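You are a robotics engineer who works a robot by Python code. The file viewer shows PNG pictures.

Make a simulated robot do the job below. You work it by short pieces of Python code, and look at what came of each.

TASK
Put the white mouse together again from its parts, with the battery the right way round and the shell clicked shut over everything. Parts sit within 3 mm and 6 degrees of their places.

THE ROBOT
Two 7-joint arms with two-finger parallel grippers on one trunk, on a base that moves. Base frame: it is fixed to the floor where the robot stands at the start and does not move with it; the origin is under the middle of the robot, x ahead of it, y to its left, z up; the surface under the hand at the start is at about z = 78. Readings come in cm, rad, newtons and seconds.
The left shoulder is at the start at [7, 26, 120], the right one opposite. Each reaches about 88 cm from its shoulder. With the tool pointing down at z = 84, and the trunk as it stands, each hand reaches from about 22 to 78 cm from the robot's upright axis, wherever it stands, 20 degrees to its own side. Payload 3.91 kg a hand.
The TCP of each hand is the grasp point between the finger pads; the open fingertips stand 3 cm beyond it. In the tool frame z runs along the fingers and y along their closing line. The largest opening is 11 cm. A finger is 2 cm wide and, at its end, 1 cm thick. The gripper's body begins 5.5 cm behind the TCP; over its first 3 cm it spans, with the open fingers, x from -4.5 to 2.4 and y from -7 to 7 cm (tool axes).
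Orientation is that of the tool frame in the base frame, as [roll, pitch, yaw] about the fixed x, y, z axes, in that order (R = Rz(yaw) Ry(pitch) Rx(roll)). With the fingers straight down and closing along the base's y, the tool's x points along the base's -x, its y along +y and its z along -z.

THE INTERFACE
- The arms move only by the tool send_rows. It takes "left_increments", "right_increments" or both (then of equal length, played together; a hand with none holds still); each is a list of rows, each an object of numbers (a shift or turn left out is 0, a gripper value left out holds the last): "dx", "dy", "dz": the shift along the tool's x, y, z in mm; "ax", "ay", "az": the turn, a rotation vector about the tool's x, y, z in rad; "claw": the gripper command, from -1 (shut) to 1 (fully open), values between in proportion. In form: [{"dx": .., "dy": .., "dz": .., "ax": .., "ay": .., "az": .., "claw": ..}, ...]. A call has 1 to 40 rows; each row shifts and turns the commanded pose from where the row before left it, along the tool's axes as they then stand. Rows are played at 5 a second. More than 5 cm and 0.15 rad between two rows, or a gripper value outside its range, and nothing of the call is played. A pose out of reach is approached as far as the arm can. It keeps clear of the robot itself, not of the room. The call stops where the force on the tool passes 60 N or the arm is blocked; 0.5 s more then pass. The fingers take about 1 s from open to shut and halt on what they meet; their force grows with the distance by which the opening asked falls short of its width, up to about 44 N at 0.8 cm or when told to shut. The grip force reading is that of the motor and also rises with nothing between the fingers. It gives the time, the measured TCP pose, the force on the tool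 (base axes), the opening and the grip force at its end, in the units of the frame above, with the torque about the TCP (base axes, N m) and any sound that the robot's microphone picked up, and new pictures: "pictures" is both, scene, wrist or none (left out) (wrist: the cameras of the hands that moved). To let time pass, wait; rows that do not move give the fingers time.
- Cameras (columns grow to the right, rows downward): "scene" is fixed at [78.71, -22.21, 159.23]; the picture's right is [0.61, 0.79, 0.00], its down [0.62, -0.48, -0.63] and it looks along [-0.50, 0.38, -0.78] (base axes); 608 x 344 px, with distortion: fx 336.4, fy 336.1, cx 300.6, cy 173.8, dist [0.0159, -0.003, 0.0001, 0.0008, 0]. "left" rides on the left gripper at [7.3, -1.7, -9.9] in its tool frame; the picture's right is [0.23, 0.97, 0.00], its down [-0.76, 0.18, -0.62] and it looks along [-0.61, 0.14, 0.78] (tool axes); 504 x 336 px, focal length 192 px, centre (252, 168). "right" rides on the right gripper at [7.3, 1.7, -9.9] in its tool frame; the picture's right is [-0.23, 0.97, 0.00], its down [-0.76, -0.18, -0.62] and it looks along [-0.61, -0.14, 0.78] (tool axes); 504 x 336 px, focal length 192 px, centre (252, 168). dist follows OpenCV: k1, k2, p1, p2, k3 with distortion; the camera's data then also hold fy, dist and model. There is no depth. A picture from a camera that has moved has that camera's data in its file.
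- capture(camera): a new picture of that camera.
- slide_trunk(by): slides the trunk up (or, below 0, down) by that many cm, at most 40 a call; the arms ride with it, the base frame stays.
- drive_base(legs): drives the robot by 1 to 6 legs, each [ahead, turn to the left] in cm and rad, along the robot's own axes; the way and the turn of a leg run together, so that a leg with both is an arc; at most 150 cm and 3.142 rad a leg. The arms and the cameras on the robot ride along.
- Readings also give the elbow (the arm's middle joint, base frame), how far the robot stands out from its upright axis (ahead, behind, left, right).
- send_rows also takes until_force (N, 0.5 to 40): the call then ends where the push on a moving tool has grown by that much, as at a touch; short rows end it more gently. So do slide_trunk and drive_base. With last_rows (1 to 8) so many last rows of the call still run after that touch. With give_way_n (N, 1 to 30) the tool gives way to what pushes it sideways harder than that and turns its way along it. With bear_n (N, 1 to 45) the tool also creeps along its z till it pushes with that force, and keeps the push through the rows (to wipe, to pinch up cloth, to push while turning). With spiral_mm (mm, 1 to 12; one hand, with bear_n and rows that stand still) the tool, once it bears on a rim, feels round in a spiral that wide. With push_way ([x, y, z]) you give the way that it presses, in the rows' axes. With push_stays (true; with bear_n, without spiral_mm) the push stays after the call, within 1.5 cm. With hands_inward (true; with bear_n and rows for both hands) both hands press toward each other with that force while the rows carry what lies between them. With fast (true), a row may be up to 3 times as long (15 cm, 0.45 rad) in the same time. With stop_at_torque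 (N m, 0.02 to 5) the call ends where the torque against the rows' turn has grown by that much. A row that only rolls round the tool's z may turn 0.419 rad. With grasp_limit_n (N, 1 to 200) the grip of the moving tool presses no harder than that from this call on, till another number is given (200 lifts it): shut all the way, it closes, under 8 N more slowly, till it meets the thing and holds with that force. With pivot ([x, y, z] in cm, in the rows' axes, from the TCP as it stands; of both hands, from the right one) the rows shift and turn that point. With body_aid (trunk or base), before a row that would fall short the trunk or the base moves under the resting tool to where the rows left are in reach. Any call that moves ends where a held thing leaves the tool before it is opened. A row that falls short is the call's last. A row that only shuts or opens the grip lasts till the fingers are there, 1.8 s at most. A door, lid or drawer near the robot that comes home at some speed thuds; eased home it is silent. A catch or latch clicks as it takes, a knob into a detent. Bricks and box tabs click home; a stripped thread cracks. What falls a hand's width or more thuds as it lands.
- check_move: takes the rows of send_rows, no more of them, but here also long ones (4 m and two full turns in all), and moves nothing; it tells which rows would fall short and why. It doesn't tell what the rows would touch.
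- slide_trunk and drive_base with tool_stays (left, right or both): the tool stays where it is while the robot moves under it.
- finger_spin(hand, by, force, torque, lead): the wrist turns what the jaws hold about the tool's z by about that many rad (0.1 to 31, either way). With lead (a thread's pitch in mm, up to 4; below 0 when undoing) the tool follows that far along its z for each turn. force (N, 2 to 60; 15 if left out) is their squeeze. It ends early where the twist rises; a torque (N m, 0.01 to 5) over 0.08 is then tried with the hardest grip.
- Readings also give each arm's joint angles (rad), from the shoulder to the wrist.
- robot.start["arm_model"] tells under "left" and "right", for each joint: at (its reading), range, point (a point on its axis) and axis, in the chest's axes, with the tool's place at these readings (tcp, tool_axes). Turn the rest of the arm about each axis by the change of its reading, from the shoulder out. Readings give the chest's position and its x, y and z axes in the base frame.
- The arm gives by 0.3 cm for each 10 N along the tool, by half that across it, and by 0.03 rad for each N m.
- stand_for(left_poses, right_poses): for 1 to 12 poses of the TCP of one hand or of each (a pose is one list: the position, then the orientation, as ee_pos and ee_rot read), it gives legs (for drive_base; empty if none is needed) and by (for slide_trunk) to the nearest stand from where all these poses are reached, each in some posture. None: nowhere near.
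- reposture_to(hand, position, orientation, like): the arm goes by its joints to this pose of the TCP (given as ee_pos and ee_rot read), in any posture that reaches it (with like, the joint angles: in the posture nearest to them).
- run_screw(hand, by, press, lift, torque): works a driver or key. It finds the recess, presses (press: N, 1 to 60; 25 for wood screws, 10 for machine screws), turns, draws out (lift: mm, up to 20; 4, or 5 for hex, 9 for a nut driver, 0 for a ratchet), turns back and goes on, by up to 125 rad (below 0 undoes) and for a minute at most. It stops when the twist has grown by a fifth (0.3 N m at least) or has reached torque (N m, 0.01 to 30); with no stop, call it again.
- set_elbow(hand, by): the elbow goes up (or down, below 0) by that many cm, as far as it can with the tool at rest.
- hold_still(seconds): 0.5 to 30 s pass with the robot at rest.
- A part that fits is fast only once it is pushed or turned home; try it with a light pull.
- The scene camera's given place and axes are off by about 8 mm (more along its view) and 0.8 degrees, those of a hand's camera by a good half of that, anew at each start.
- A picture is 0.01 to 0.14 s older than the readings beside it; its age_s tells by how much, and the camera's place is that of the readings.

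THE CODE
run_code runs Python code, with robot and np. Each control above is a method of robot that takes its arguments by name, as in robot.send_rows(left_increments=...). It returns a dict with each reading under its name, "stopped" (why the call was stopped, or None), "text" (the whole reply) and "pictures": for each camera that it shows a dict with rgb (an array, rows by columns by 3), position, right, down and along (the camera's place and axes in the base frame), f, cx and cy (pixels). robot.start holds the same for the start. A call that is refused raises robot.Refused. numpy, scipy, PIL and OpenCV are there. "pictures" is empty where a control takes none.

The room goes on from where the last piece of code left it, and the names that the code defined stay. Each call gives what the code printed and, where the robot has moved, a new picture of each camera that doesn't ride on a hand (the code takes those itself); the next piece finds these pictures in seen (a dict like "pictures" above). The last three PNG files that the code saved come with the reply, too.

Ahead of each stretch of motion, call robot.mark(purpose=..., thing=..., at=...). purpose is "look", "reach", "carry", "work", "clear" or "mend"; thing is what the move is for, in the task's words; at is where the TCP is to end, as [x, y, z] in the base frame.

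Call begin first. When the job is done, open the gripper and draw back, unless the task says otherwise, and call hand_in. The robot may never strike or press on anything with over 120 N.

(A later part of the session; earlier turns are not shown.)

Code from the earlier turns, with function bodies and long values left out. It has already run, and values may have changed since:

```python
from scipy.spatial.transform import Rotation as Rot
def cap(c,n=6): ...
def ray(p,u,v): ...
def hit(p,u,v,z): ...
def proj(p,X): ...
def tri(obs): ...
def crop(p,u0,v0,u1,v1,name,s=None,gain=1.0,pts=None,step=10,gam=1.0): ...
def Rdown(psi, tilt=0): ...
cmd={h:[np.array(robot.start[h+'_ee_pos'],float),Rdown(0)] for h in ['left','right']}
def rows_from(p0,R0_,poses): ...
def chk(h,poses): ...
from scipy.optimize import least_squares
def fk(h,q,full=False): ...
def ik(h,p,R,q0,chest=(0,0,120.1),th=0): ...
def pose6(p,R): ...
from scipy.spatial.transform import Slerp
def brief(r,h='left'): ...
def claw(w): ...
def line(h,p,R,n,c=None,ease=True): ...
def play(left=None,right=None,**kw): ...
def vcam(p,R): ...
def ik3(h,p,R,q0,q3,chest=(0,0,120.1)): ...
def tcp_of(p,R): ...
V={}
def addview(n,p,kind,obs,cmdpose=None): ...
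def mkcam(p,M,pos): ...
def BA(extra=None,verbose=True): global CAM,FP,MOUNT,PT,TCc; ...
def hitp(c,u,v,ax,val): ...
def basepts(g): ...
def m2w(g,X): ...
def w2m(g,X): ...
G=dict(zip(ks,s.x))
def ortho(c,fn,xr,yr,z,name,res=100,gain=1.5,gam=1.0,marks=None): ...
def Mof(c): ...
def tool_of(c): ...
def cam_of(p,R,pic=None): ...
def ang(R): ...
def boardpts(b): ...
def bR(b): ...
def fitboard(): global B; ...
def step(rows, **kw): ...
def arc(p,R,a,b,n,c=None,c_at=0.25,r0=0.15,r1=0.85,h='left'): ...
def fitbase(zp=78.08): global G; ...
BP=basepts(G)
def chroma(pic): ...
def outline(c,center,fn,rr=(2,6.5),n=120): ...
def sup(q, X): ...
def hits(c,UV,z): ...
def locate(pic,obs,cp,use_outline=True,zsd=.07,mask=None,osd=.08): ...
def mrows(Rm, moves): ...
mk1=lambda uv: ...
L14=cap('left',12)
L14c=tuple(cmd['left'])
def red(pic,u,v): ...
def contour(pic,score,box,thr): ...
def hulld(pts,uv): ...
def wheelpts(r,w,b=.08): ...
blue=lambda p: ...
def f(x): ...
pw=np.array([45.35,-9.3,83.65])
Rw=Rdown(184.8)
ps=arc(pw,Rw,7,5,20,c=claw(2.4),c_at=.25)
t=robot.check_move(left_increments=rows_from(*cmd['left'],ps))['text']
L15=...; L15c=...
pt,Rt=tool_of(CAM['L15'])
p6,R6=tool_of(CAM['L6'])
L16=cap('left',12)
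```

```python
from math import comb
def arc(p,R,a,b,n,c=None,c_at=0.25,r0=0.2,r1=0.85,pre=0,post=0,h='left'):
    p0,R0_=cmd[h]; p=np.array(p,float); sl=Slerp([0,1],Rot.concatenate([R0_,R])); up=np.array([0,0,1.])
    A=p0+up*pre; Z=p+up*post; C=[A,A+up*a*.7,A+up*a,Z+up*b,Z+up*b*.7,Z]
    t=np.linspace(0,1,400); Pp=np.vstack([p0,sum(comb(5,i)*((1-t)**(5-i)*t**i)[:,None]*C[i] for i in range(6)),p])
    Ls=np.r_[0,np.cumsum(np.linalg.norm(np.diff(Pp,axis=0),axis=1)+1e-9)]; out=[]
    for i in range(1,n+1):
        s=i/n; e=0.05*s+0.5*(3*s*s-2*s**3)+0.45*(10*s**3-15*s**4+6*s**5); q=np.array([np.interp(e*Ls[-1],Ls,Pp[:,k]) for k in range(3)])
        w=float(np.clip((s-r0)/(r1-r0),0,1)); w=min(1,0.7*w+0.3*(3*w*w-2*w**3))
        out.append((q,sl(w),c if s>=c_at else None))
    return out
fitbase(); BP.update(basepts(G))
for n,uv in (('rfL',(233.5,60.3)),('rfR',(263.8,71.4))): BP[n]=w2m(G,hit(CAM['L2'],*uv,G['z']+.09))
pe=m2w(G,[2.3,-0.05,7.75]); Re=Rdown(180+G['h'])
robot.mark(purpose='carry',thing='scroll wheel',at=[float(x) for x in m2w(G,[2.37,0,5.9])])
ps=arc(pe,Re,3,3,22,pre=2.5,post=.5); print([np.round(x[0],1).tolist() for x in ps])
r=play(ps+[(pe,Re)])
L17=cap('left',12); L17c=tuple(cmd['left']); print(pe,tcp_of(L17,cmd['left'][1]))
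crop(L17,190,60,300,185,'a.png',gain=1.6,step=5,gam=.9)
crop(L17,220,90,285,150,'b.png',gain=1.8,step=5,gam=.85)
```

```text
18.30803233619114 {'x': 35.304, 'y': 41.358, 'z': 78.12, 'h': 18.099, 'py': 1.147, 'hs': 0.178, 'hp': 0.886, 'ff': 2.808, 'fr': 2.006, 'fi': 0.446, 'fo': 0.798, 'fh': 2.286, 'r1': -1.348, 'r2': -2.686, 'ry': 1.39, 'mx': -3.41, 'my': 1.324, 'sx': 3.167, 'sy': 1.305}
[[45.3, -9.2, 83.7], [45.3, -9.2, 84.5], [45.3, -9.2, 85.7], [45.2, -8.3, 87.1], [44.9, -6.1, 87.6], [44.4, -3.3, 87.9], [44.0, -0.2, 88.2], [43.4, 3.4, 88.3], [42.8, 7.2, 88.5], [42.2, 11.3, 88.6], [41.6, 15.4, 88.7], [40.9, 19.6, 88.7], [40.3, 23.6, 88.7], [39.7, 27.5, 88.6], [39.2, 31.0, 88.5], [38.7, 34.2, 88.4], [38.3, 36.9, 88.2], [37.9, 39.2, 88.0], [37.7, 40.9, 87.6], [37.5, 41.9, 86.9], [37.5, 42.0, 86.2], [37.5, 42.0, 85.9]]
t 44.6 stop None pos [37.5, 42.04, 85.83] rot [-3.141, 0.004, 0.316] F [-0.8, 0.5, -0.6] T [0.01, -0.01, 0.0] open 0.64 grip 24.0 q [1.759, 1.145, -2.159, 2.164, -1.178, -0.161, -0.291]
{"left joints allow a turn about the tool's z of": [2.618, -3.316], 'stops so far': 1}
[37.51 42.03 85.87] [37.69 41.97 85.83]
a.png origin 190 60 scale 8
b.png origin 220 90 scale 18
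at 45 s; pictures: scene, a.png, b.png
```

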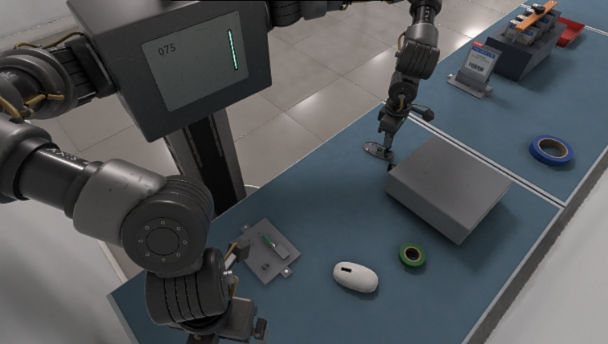

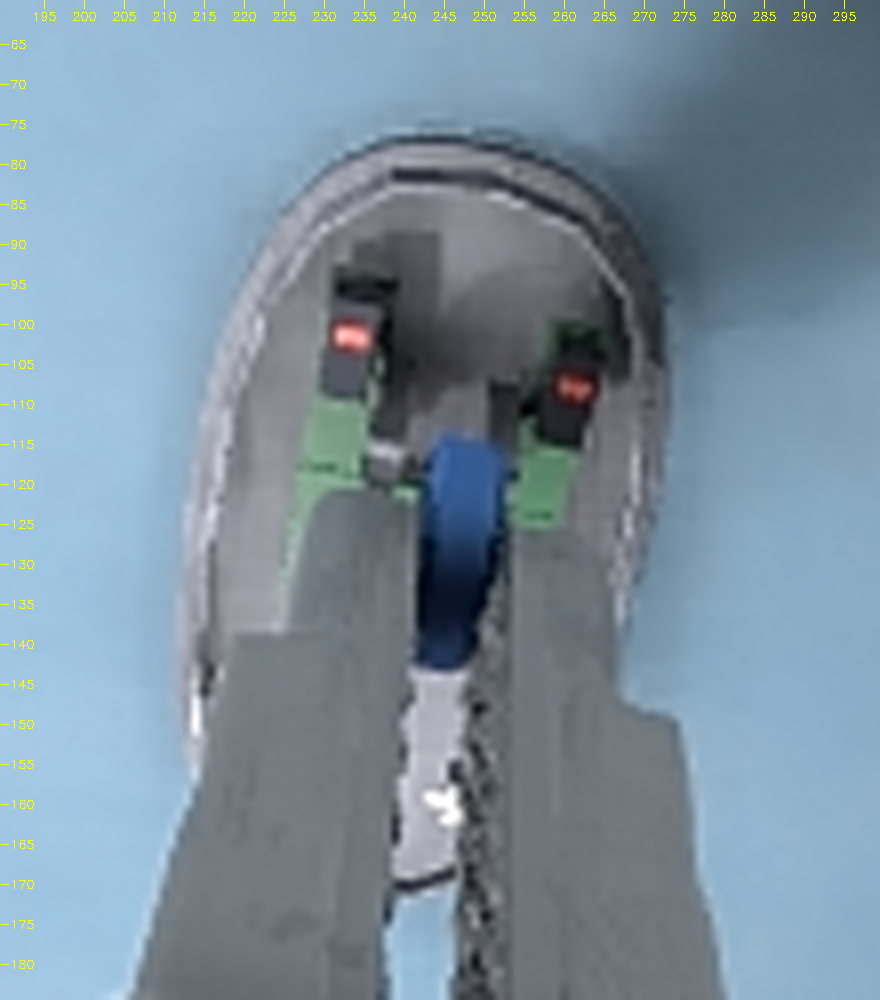

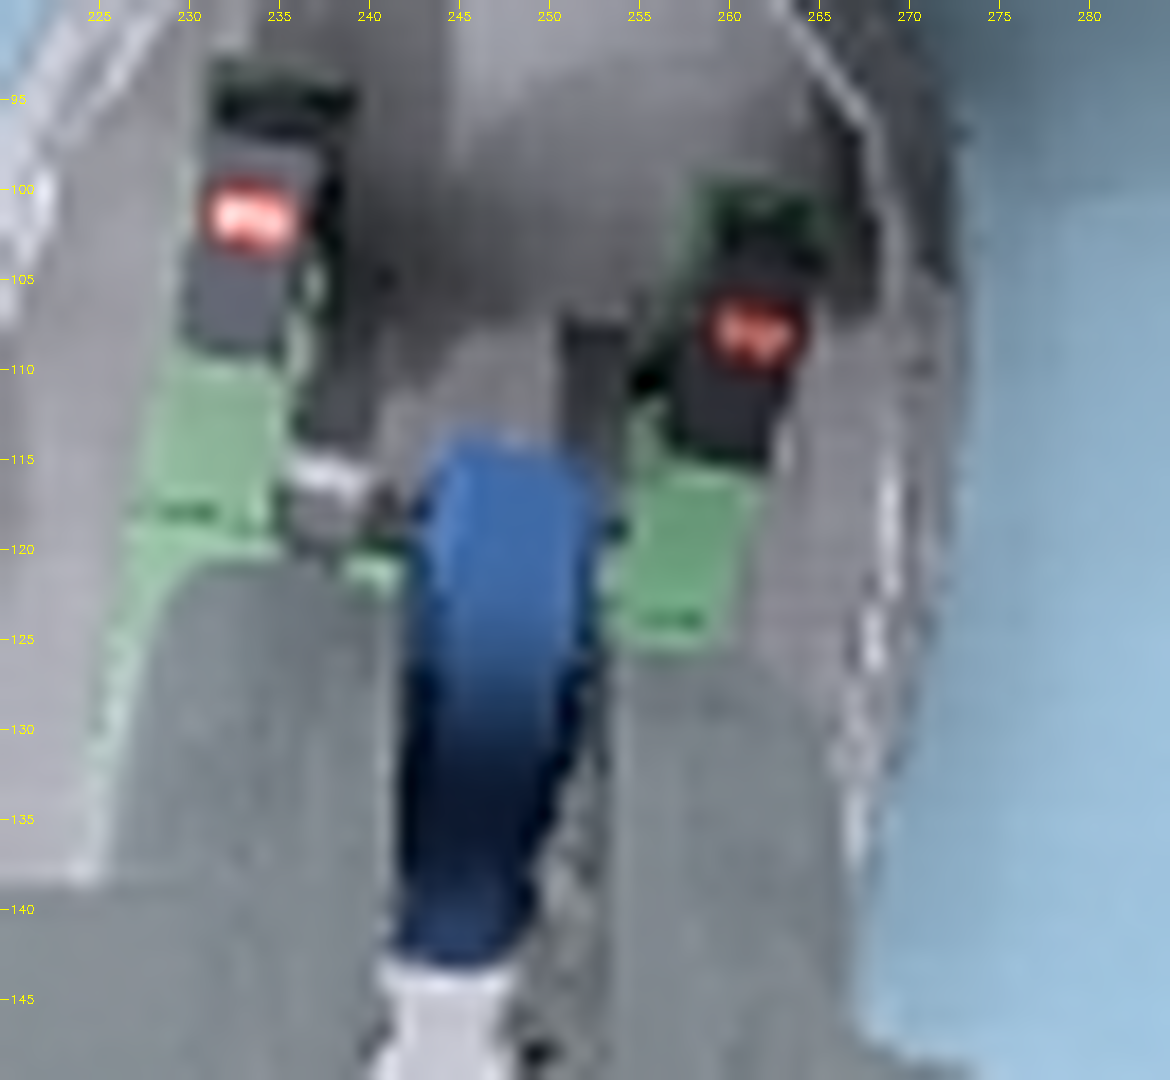

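```python
uv=outline(CAM['L2'],0,lambda X:m2w(G,X)); X=w2m(G,hits(CAM['L2'],uv,G['z']))
SQ=least_squares(lambda q:sup(q,X),[0,0,5.35,2.8,2.5],loss='soft_l1',f_scale=.02).x; print(SQ)
pm,Rm,c14=locate(L14,dict(rib1=(224.6,144.9),rib2=(257.7,151.5),rib3=(222.4,157.8),rib4=(253.8,163.8),minus=(222.1,163),plus=(250.9,168.2),rtoL=(237.8,122),rtiL=(243.2,123),rtiR=(257,126),rtoR=(262.3,127)),L14c,mask=lambda uv:uv[:,1]<108)
for n,uv in (('swL',red(L14,236,92)),('swR',red(L14,274,101))): BP[n]=w2m(G,hit(c14,*uv,G['z']+1.03)); print(n,BP[n])
pm,Rm,c=locate(L17,dict(swL=tuple(red(L17,233,101)),swR=tuple(red(L17,261,108)),ftoL=(235.6,114.2),ftiL=(240,115.2),fbiR=(250.6,107),plus=(245.7,160)),L17c,mask=lambda uv:(uv[:,1]<140))
print('axle mid in tool',hitp(TCc,244+1.7,126.5+2.0,2,3.95))
pwt=hitp(TCc,245.8,128.5,2,3.95)
print(proj(TCc,wheelpts(1.12,.34)+pwt).min(0),proj(TCc,wheelpts(1.12,.34)+pwt).max(0))
print('wheel in mouse',pm+Rm.apply(pwt))
```

```text
[-0.05  0.01  5.31  2.86  2.61]
outline res [ 0.05  0.04  0.05  0.02  0.04  0.02  0.01  0.01  0.   -0.03  0.02  0.05  0.    0.03  0.05  0.03]
pts only [ 0.28 -0.    3.62] -179.33 | all [ 0.21 -0.01  3.52] [-179.41   -0.6     0.07] corr [0.04 0.02 0.  ] [-1.58  3.44  1.93] n 47 res [-0.1  0.4 -0.2  0.4 -0.1  0.3 -0.1  0.2  0.1  0.2  0.2  0.4  0.  -0.7  0.1 -0.5 -0.  -0.5  0.  -0.3]
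swL [3.37 1.21 1.03]
swR [ 3.35 -1.28  1.03]
outline res [ 0.03  0.   -0.    0.01  0.02 -0.01 -0.   -0.01 -0.02 -0.02 -0.02  0.04 -0.01  0.01 -0.01 -0.08  0.01  0.02  0.03  0.02]
pts only [ 2.45 -0.17  7.72] -179.5 | all [ 2.43 -0.16  7.7 ] [-179.67   -0.22   -0.12] corr [ 0.05 -0.04 -0.02] [0.09 0.48 6.04] n 58 res [-0.  -0.3 -0.3 -0.2  0.4  0.   0.1 -0.1  0.1  0.1  0.3  0.2]
axle mid in tool [0.03 0.   3.95]
[239.17 113.6 ] [252.86 142.95]
wheel in mouse [ 2.45 -0.17  3.75]
at 45 s; pictures: none, as the robot has not moved
```

```python
r=step(mrows(Rm,[(-.05,.15,-.1,0,0,-.3),(-.01,.02,-.15),(0,0,-.25),(0,0,-.3),(0,0,-.3),(0,0,-.25),(0,0,-.2)]+[(0,0,-.15)]*5+[(0,0,0)]),until_force=3)
L18=cap('left',12); L18c=tuple(cmd['left']); print(w2m(G,tcp_of(L18,cmd['left'][1])))
crop(L18,215,90,285,155,'b.png',gain=1.8,step=5,gam=.85)
```

```text
t 47.4 stop stopped in row 12 (left hand): the force on the tool changed by as much as was asked; the commanded pose now lies on the row's line, as far along as the tool got pos [37.31, 42.08, 83.93] rot [3.141, 0.003, 0.308] F [-0.2, -0.2, 1.0] T [-0.02, 0.0, 0.02] open 0.64 grip 24.8 q [1.702, 1.136, -2.164, 2.136, -1.136, -0.195, -0.326]
{"left joints allow a turn about the tool's z of": [2.618, -3.316], 'stops so far': 1, 'stopped in row 12 (left hand)': "the force on the tool changed by as much as was asked; the commanded pose now lies on the row's line, as far along as the tool got"}
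[ 2.29 -0.04  5.74]
b.png origin 215 90 scale 16
at 47 s; pictures: scene, b.png
```

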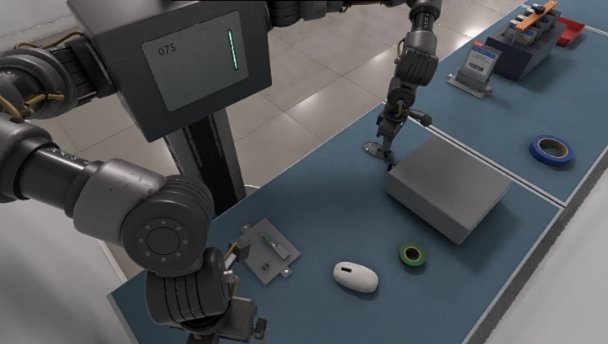

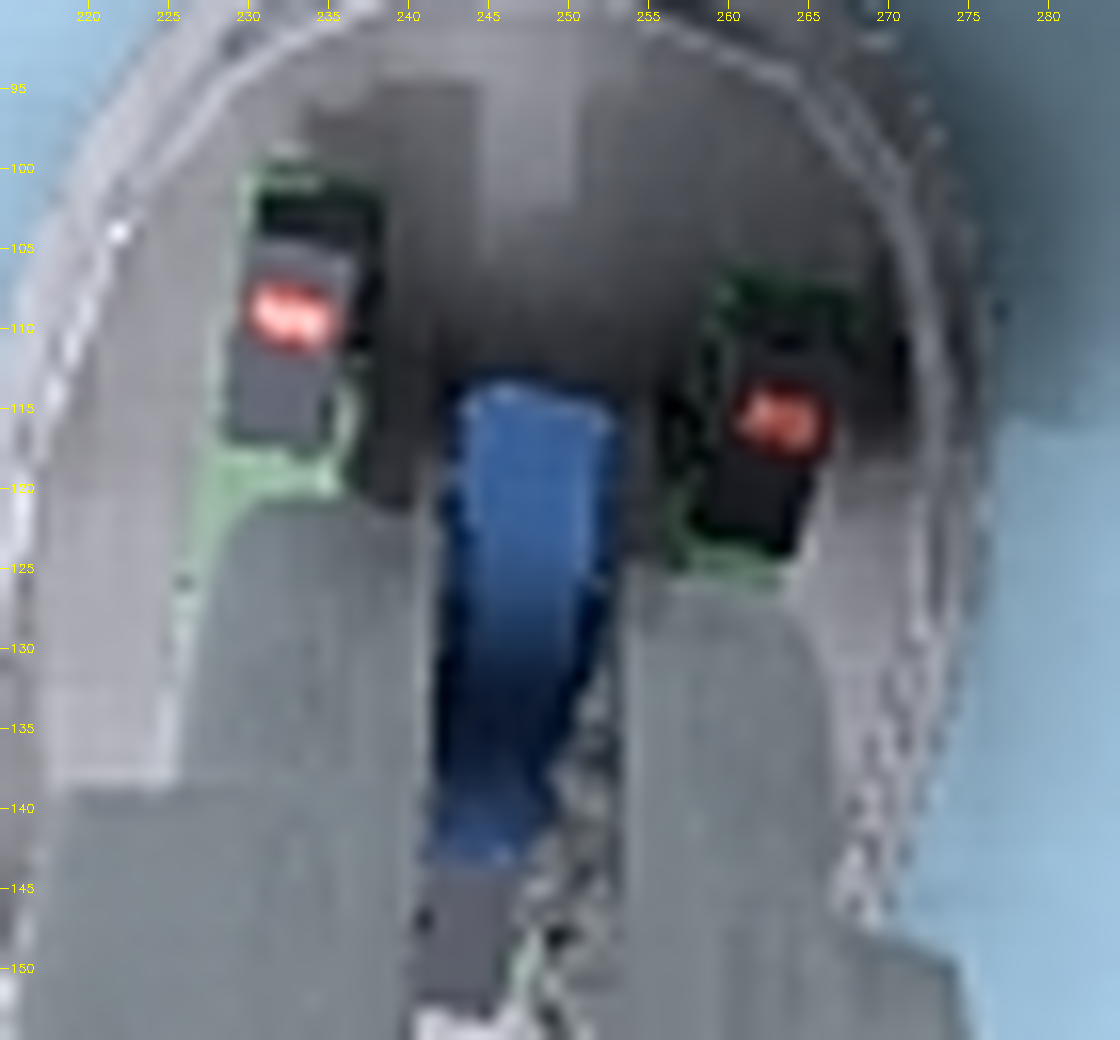

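```python
robot.mark(purpose='clear',thing='scroll wheel',at=[37.4,42.1,87])
r=step([dict(claw=claw(2.4)),dict(dz=0)])
L19=cap('left',12); L19c=tuple(cmd['left'])
crop(L19,215,90,285,155,'b.png',gain=1.9,step=5,gam=.8)
def green(p):
    a=p['f32']; return a[...,1]-(a[...,0]+a[...,2])/2
zc=PT['c1'][2]+.525
for v,uvs in [('L6',[(190.5,51.7),(190.2,68.3),(189.2,119.5),(190,50)]),('L5',[(199.6,53.5),(199.2,67.3),(196.4,113.3)]),('L15',[(182,135.7),(182.5,143.5),(184,173)])]:
    print(v,[hit(CAM[v],*u,zc) for u in uvs])
print(PT['bplus'],PT['blk1'],PT['blk2'],PT['stubB'])
crop(L15,165,125,205,185,'a.png',gain=1.7,step=5,gam=.8)
```

```text
t 48.2 stop None pos [37.32, 42.09, 83.91] rot [3.141, 0.003, 0.308] F [-1.2, -0.4, 0.1] T [-0.01, 0.03, 0.02] open 2.36 grip 0.2 q [1.702, 1.136, -2.164, 2.135, -1.134, -0.195, -0.326]
{'left_mean force': [0.11, 0.11, 0.18], 'right_mean force': [-0.11, 0.0, 0.12], "left joints allow a turn about the tool's z of": [2.618, -3.316], 'stops so far': 1}
b.png origin 215 90 scale 16
L6 [array([42.56, -4.48, 78.59]), array([41.67, -4.6 , 78.59]), array([38.14, -5.06, 78.59]), array([42.64, -4.44, 78.59])]
L5 [array([42.62, -4.46, 78.59]), array([41.74, -4.6 , 78.59]), array([38.16, -5.06, 78.59])]
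L15 [array([42.54, -4.43, 78.59]), array([41.73, -4.54, 78.59]), array([38.17, -5.  , 78.59])]
[41.27 -4.75 79.11] [42.92 -5.08 78.85] [42.72 -2.92 78.86] [37.83 -5.35 78.59]
a.png origin 165 125 scale 18
at 48 s; pictures: scene, b.png, a.png
```

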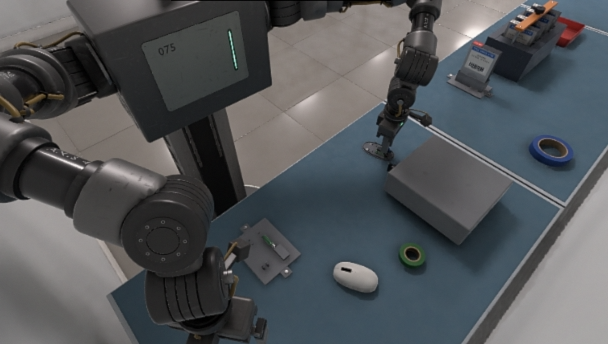

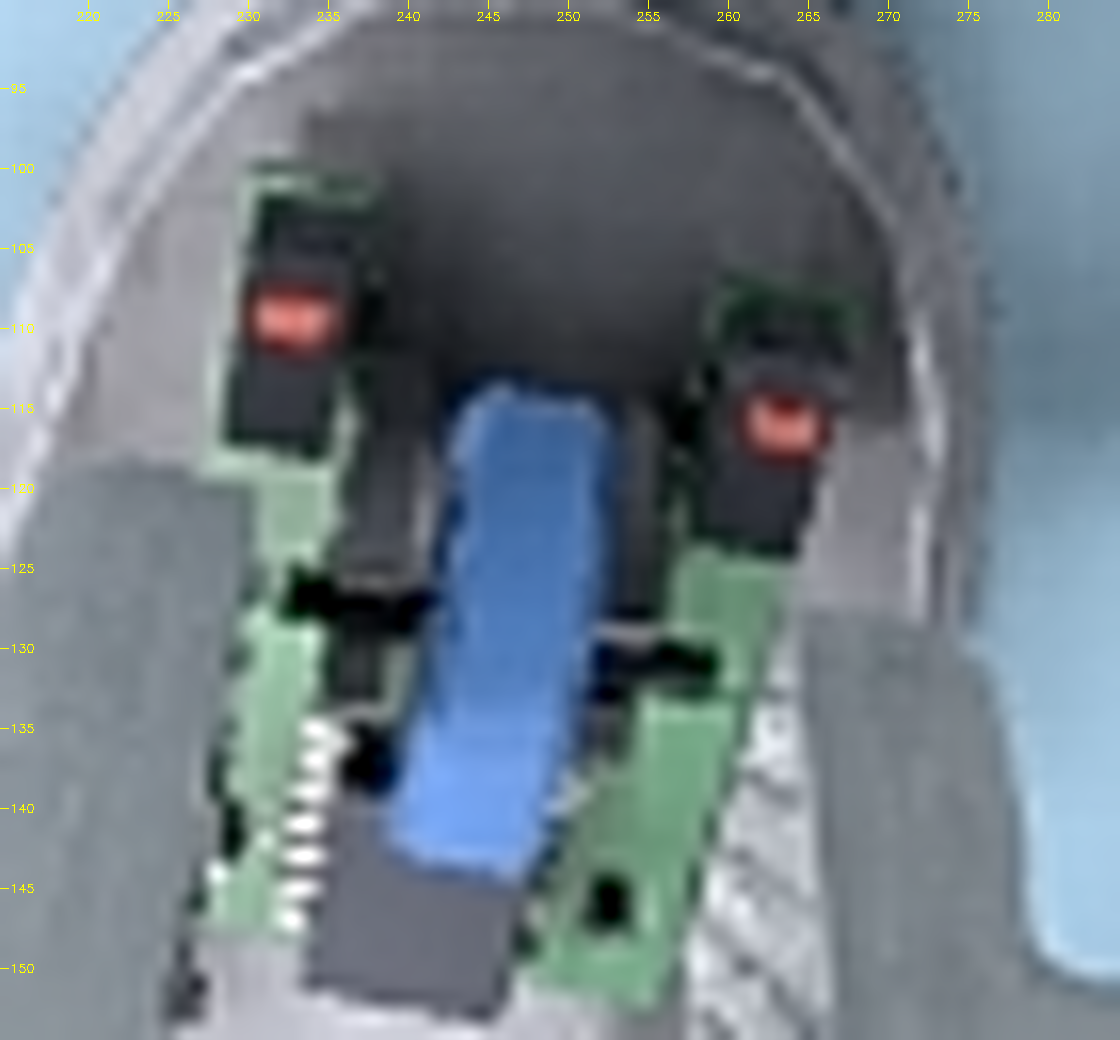

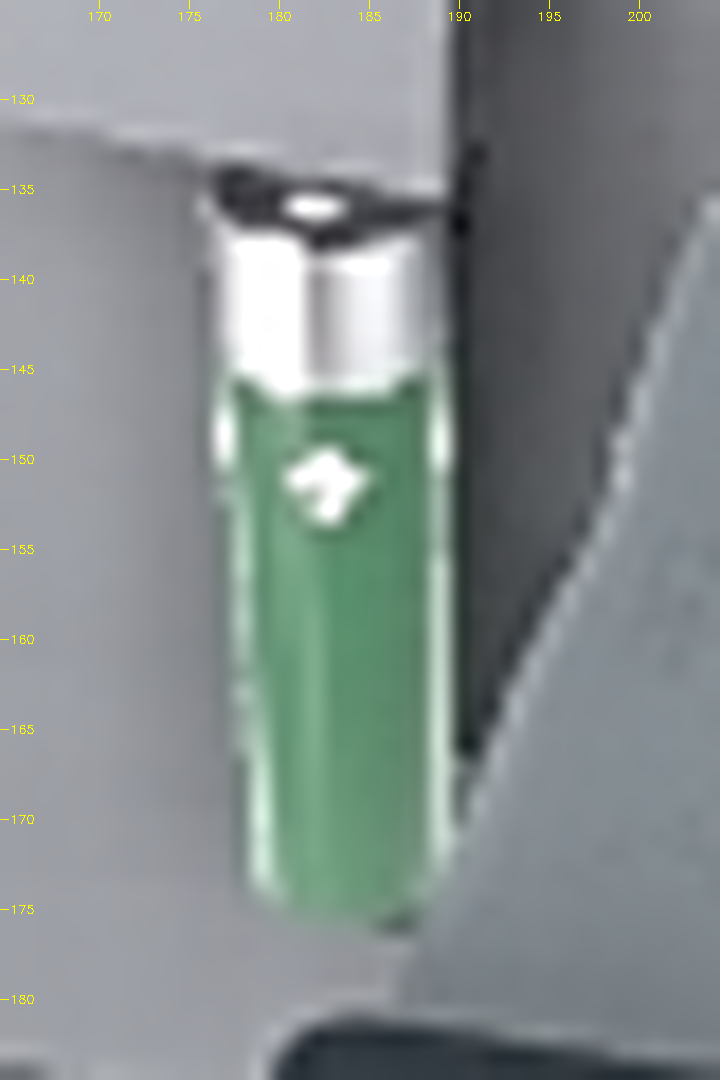

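```python
pb=np.array([40.3,-4.65,82.1]); Rb_=Rdown(187.6)
robot.mark(purpose='reach',thing='battery',at=[40.4,-4.75,81.75])
ps=arc(pb,Rb_,3,4,20,pre=1.8,post=1.2); print([np.round(x[0],1).tolist() for x in ps])
r=play(ps+[(pb,Rb_)])
L20=cap('left',12); L20c=tuple(cmd['left']); print(tcp_of(L20,cmd['left'][1]))
crop(L20,205,90,290,170,'a.png',gain=1.8,step=5,gam=.8)
crop(L20,140,0,400,210,'b.png',gain=1.8,step=10)
```

```text
[[37.3, 42.1, 84.3], [37.3, 42.1, 85.1], [37.3, 41.9, 86.5], [37.4, 40.1, 87.2], [37.6, 37.5, 87.5], [37.8, 34.5, 87.6], [38.0, 31.0, 87.7], [38.3, 27.1, 87.7], [38.5, 23.0, 87.6], [38.8, 18.7, 87.5], [39.1, 14.5, 87.3], [39.3, 10.4, 87.0], [39.6, 6.6, 86.8], [39.8, 3.1, 86.4], [40.0, 0.0, 86.0], [40.2, -2.5, 85.4], [40.3, -4.2, 84.6], [40.3, -4.6, 83.3], [40.3, -4.6, 82.4], [40.3, -4.6, 82.1]]
t 52.5 stop None pos [40.32, -4.72, 82.07] rot [-3.138, 0.002, 0.138] F [-0.4, 0.3, 0.2] T [0.01, -0.02, 0.02] open 2.36 grip 0.1 q [1.545, -0.178, -1.977, 1.649, -1.173, -0.052, 0.387]
{"left joints allow a turn about the tool's z of": [3.665, -2.618], 'stops so far': 1}
[40.61 -4.73 81.97]
a.png origin 205 90 scale 13
b.png origin 140 0 scale 5
at 53 s; pictures: scene, a.png, b.png
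```

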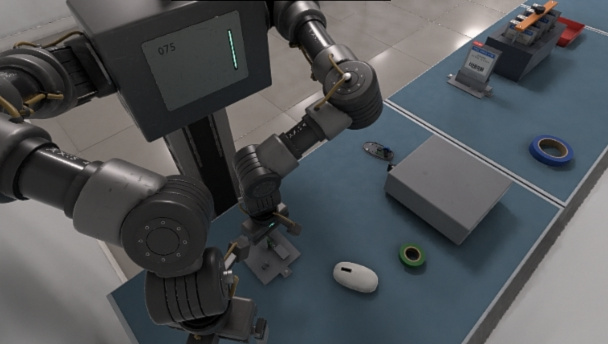

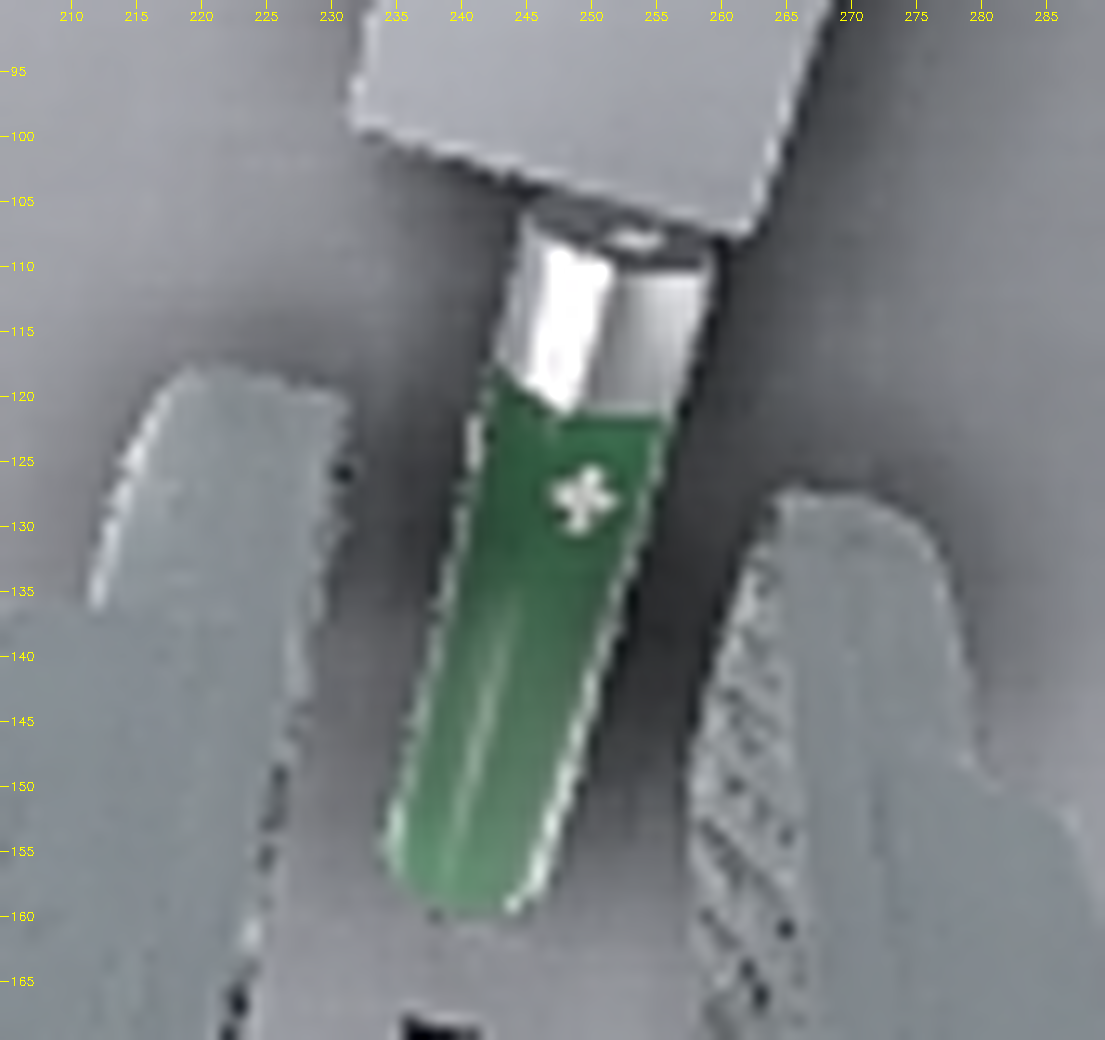

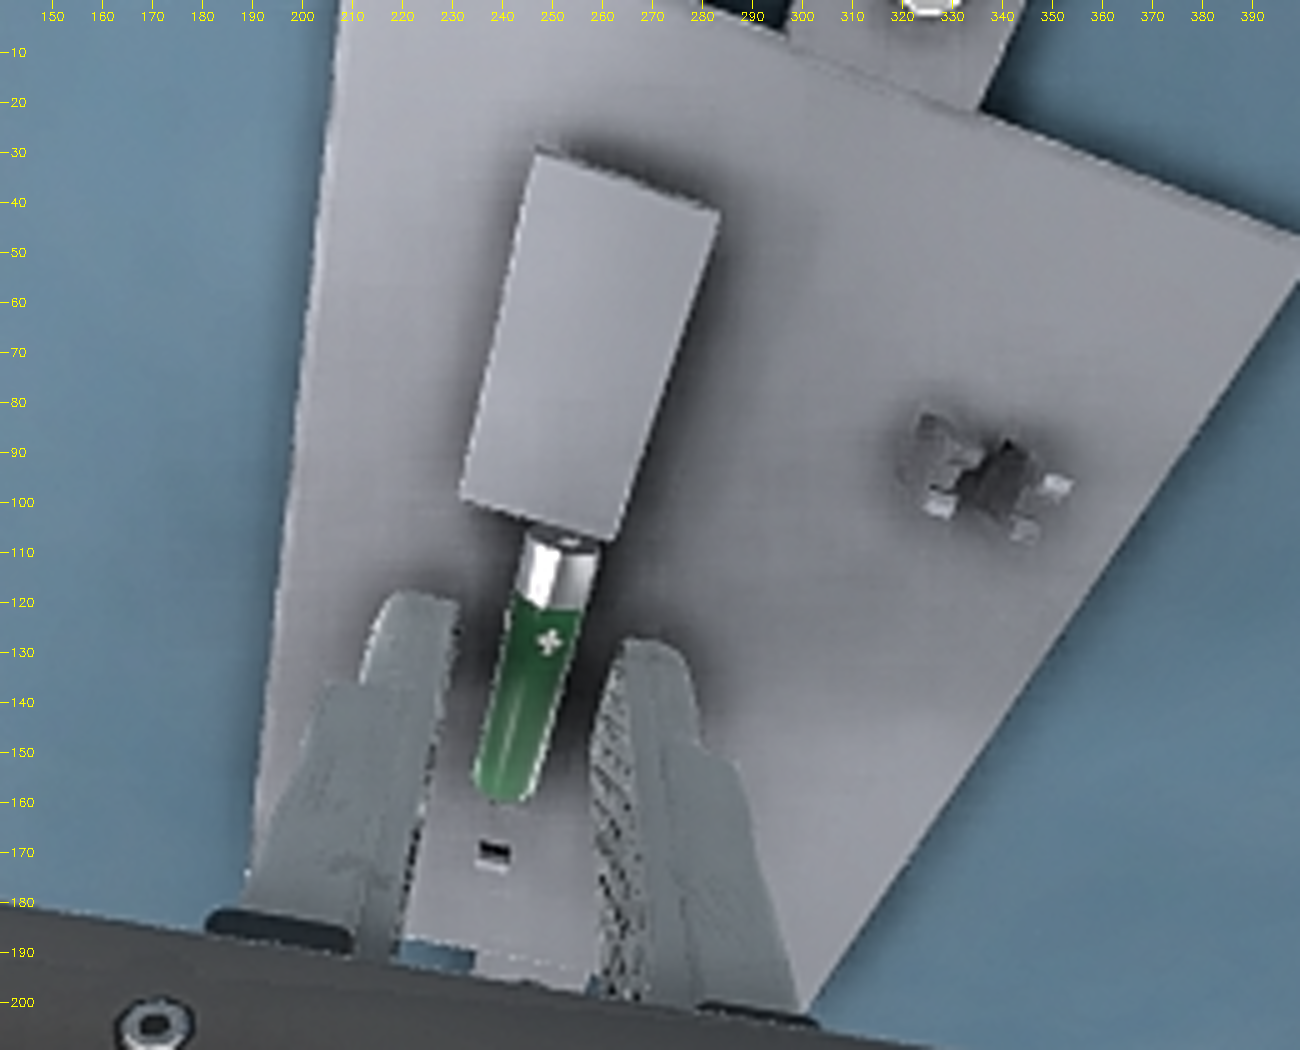

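```python
addview('L20',L20,'L',dict(blk3=(246.7,30.4),blk4=(283.4,42.7),blk2=(231.4,99.3),blk1=(262.2,108.2),bplus=(249.4,127.9),stubC=(237.9,172.8)),L20c)
BA(verbose=False)
pt,Rt=tool_of(CAM['L20']); print(pt,ang(Rt),PT['c1'])
zc=PT['c1'][2]+.525
for n,uv in [('nub',(253,107.3)),('front',(252.1,107.7)),('band',(249.4,119.5)),('mid',(245.1,138.6)),('rear',(240.3,157.3))]:
    X=hit(CAM['L20'],*uv,zc); print(n,X,Rt.inv().apply(X-pt))
```

```text
cost 79.76927161844957 cam in tool [  7.18  -1.09 -10.  ] rot deg [-0.33 -0.23  0.13] sd [0.03 0.07 0.08] [0.14 0.1  0.1 ] fp [-0.05 -0.03]
[40.54 -4.69 81.99] [-172.08   -0.22   -0.2 ] [ 34.28 -13.22  78.07]
nub [42.61 -4.52 78.59] [2.08 0.13 3.39]
front [42.56 -4.47 78.59] [2.03 0.07 3.39]
band [41.64 -4.6  78.59] [1.11 0.08 3.39]
mid [39.99 -4.85 78.59] [-0.56  0.09  3.4 ]
rear [38.1  -5.07 78.59] [-2.46  0.06  3.4 ]
at 53 s; pictures: none, as the robot has not moved
```

```python
r=step([dict(dx=-1.1,dy=.6,dz=1.7),dict(dx=-.5,dy=.2,dz=1.0),dict(claw=-1),dict(dz=0),dict(dz=0)],grasp_limit_n=18)
L21=cap('left',12); L21c=tuple(cmd['left']); print(tcp_of(L21,cmd['left'][1]))
crop(L21,215,95,280,170,'a.png',gain=1.8,step=5,gam=.8)
crop(L21,215,20,300,115,'b.png',gain=1.8,step=5,gam=.8)
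```

```text
t 54.7 stop None pos [40.35, -4.88, 81.8] rot [-3.138, 0.002, 0.138] F [-0.2, 0.0, 0.1] T [0.01, -0.01, 0.01] open 0.91 grip 26.2 q [1.539, -0.182, -1.979, 1.646, -1.173, -0.056, 0.389]
{'left_mean force': [0.03, 0.11, -0.26], 'right_mean force': [0.08, 0.23, 0.22], "left joints allow a turn about the tool's z of": [3.665, -2.618], 'stops so far': 1}
[40.45 -4.64 81.72]
a.png origin 215 95 scale 14
b.png origin 215 20 scale 11
at 55 s; pictures: scene, a.png, b.png
```

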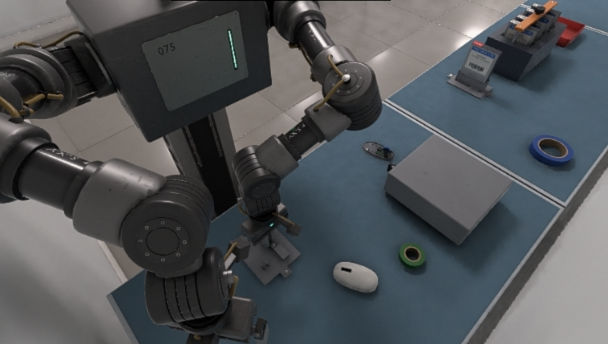

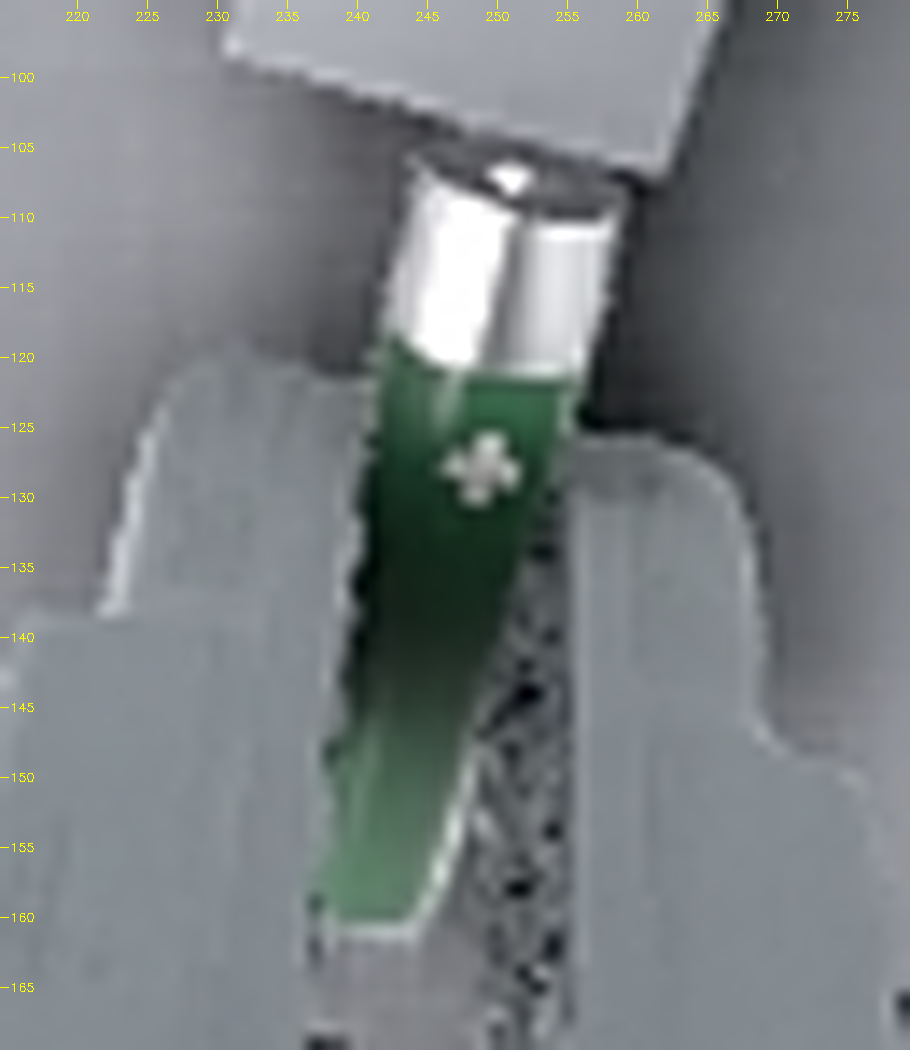

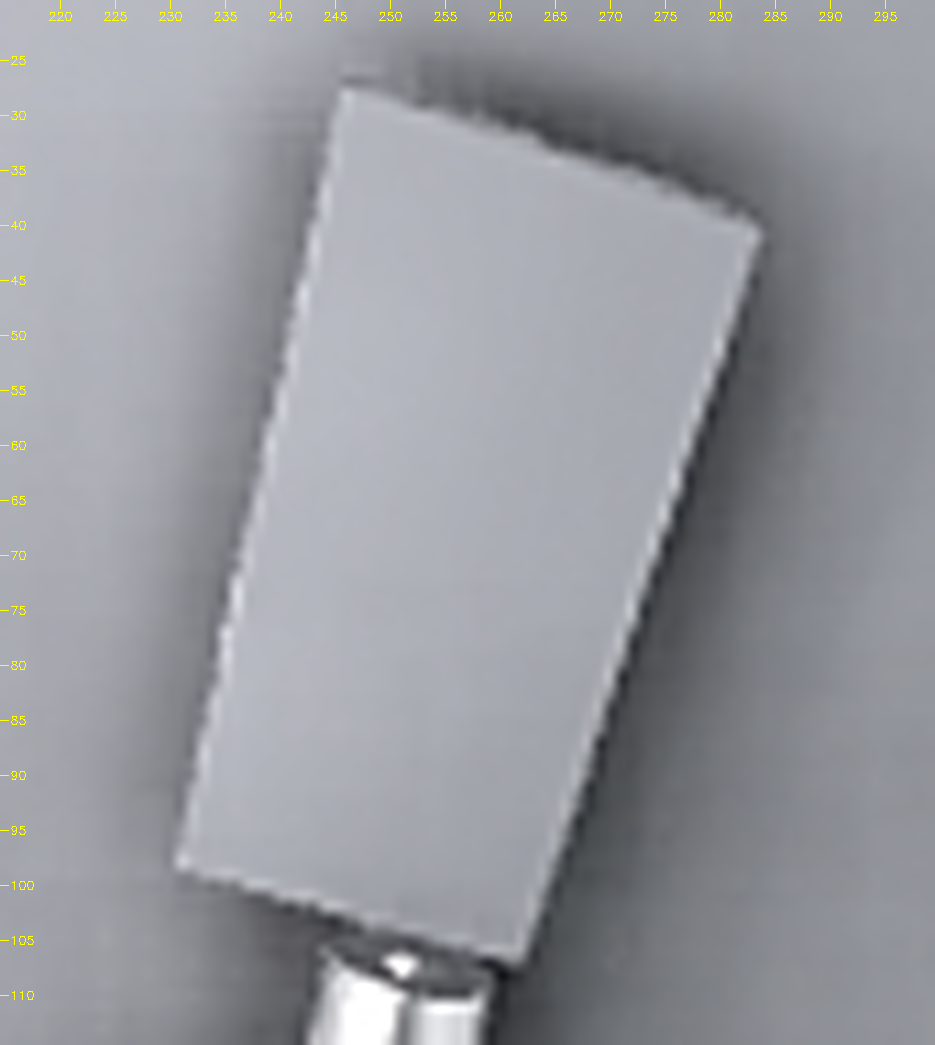

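```python
addview('L21',L21,'L',dict(blk3=(245.6,27.5),blk4=(283.9,40.4),blk2=(230.4,98.4),blk1=(262,107.4),bplus=(248.9,128)),L21c)
BA(verbose=False); pt,Rt=tool_of(CAM['L21']); zb=pt[2]-PT['c1'][2]-.525; print(pt,ang(Rt),zb)
for n,uv in [('nub',(251.4,106.6)),('front',(251.3,107.3)),('band',(248.9,119.5)),('rear',(240,158.3))]: print(n,hitp(TCc,*uv,2,zb))
pe=m2w(G,[-2.15,0.05,5.2]); Re=Rdown(90+G['h'])
robot.mark(purpose='carry',thing='battery',at=[float(x) for x in m2w(G,[-2.12,0,3.7])])
ps=arc(pe,Re,5,3.5,22,pre=1.5,post=1.,r0=.12,r1=.88)
t=robot.check_move(left_increments=rows_from(*cmd['left'],ps))['text']; print(t)
if 'every row' in t:
    r=play(ps+[(pe,Re)])
    L22=cap('left',12); L22c=tuple(cmd['left']); print(pe,tcp_of(L22,cmd['left'][1]))
    crop(L22,130,70,310,180,'a.png',gain=1.6,step=10,gam=.9)
    crop(L22,210,85,290,165,'b.png',gain=1.7,step=5,gam=.85)
```

```text
cost 82.1224114168586 cam in tool [  7.18  -1.09 -10.  ] rot deg [-0.34 -0.24  0.14] sd [0.03 0.07 0.08] [0.14 0.1  0.1 ] fp [-0.05 -0.03]
[40.4  -4.75 81.73] [-172.02   -0.15   -0.15] 3.127670514528694
nub [ 2.2  -0.01  3.13]
front [ 2.15 -0.01  3.13]
band [1.22 0.02 3.13]
rear [-2.37  0.03  3.13]
every row is in reach
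t 59.5 stop None pos [33.19, 40.72, 83.18] rot [3.141, 0.001, -1.247] F [-0.5, -0.2, -0.4] T [-0.05, 0.02, 0.01] open 0.91 grip 26.1 q [1.653, 1.175, -2.159, 2.272, -1.145, -0.297, -1.796]
{"left joints allow a turn about the tool's z of": [1.222, -4.712], 'stops so far': 1}
[33.25 40.74 83.32] [33.37 40.83 83.15]
a.png origin 130 70 scale 7
b.png origin 210 85 scale 13
at 59 s; pictures: scene, a.png, b.png
```

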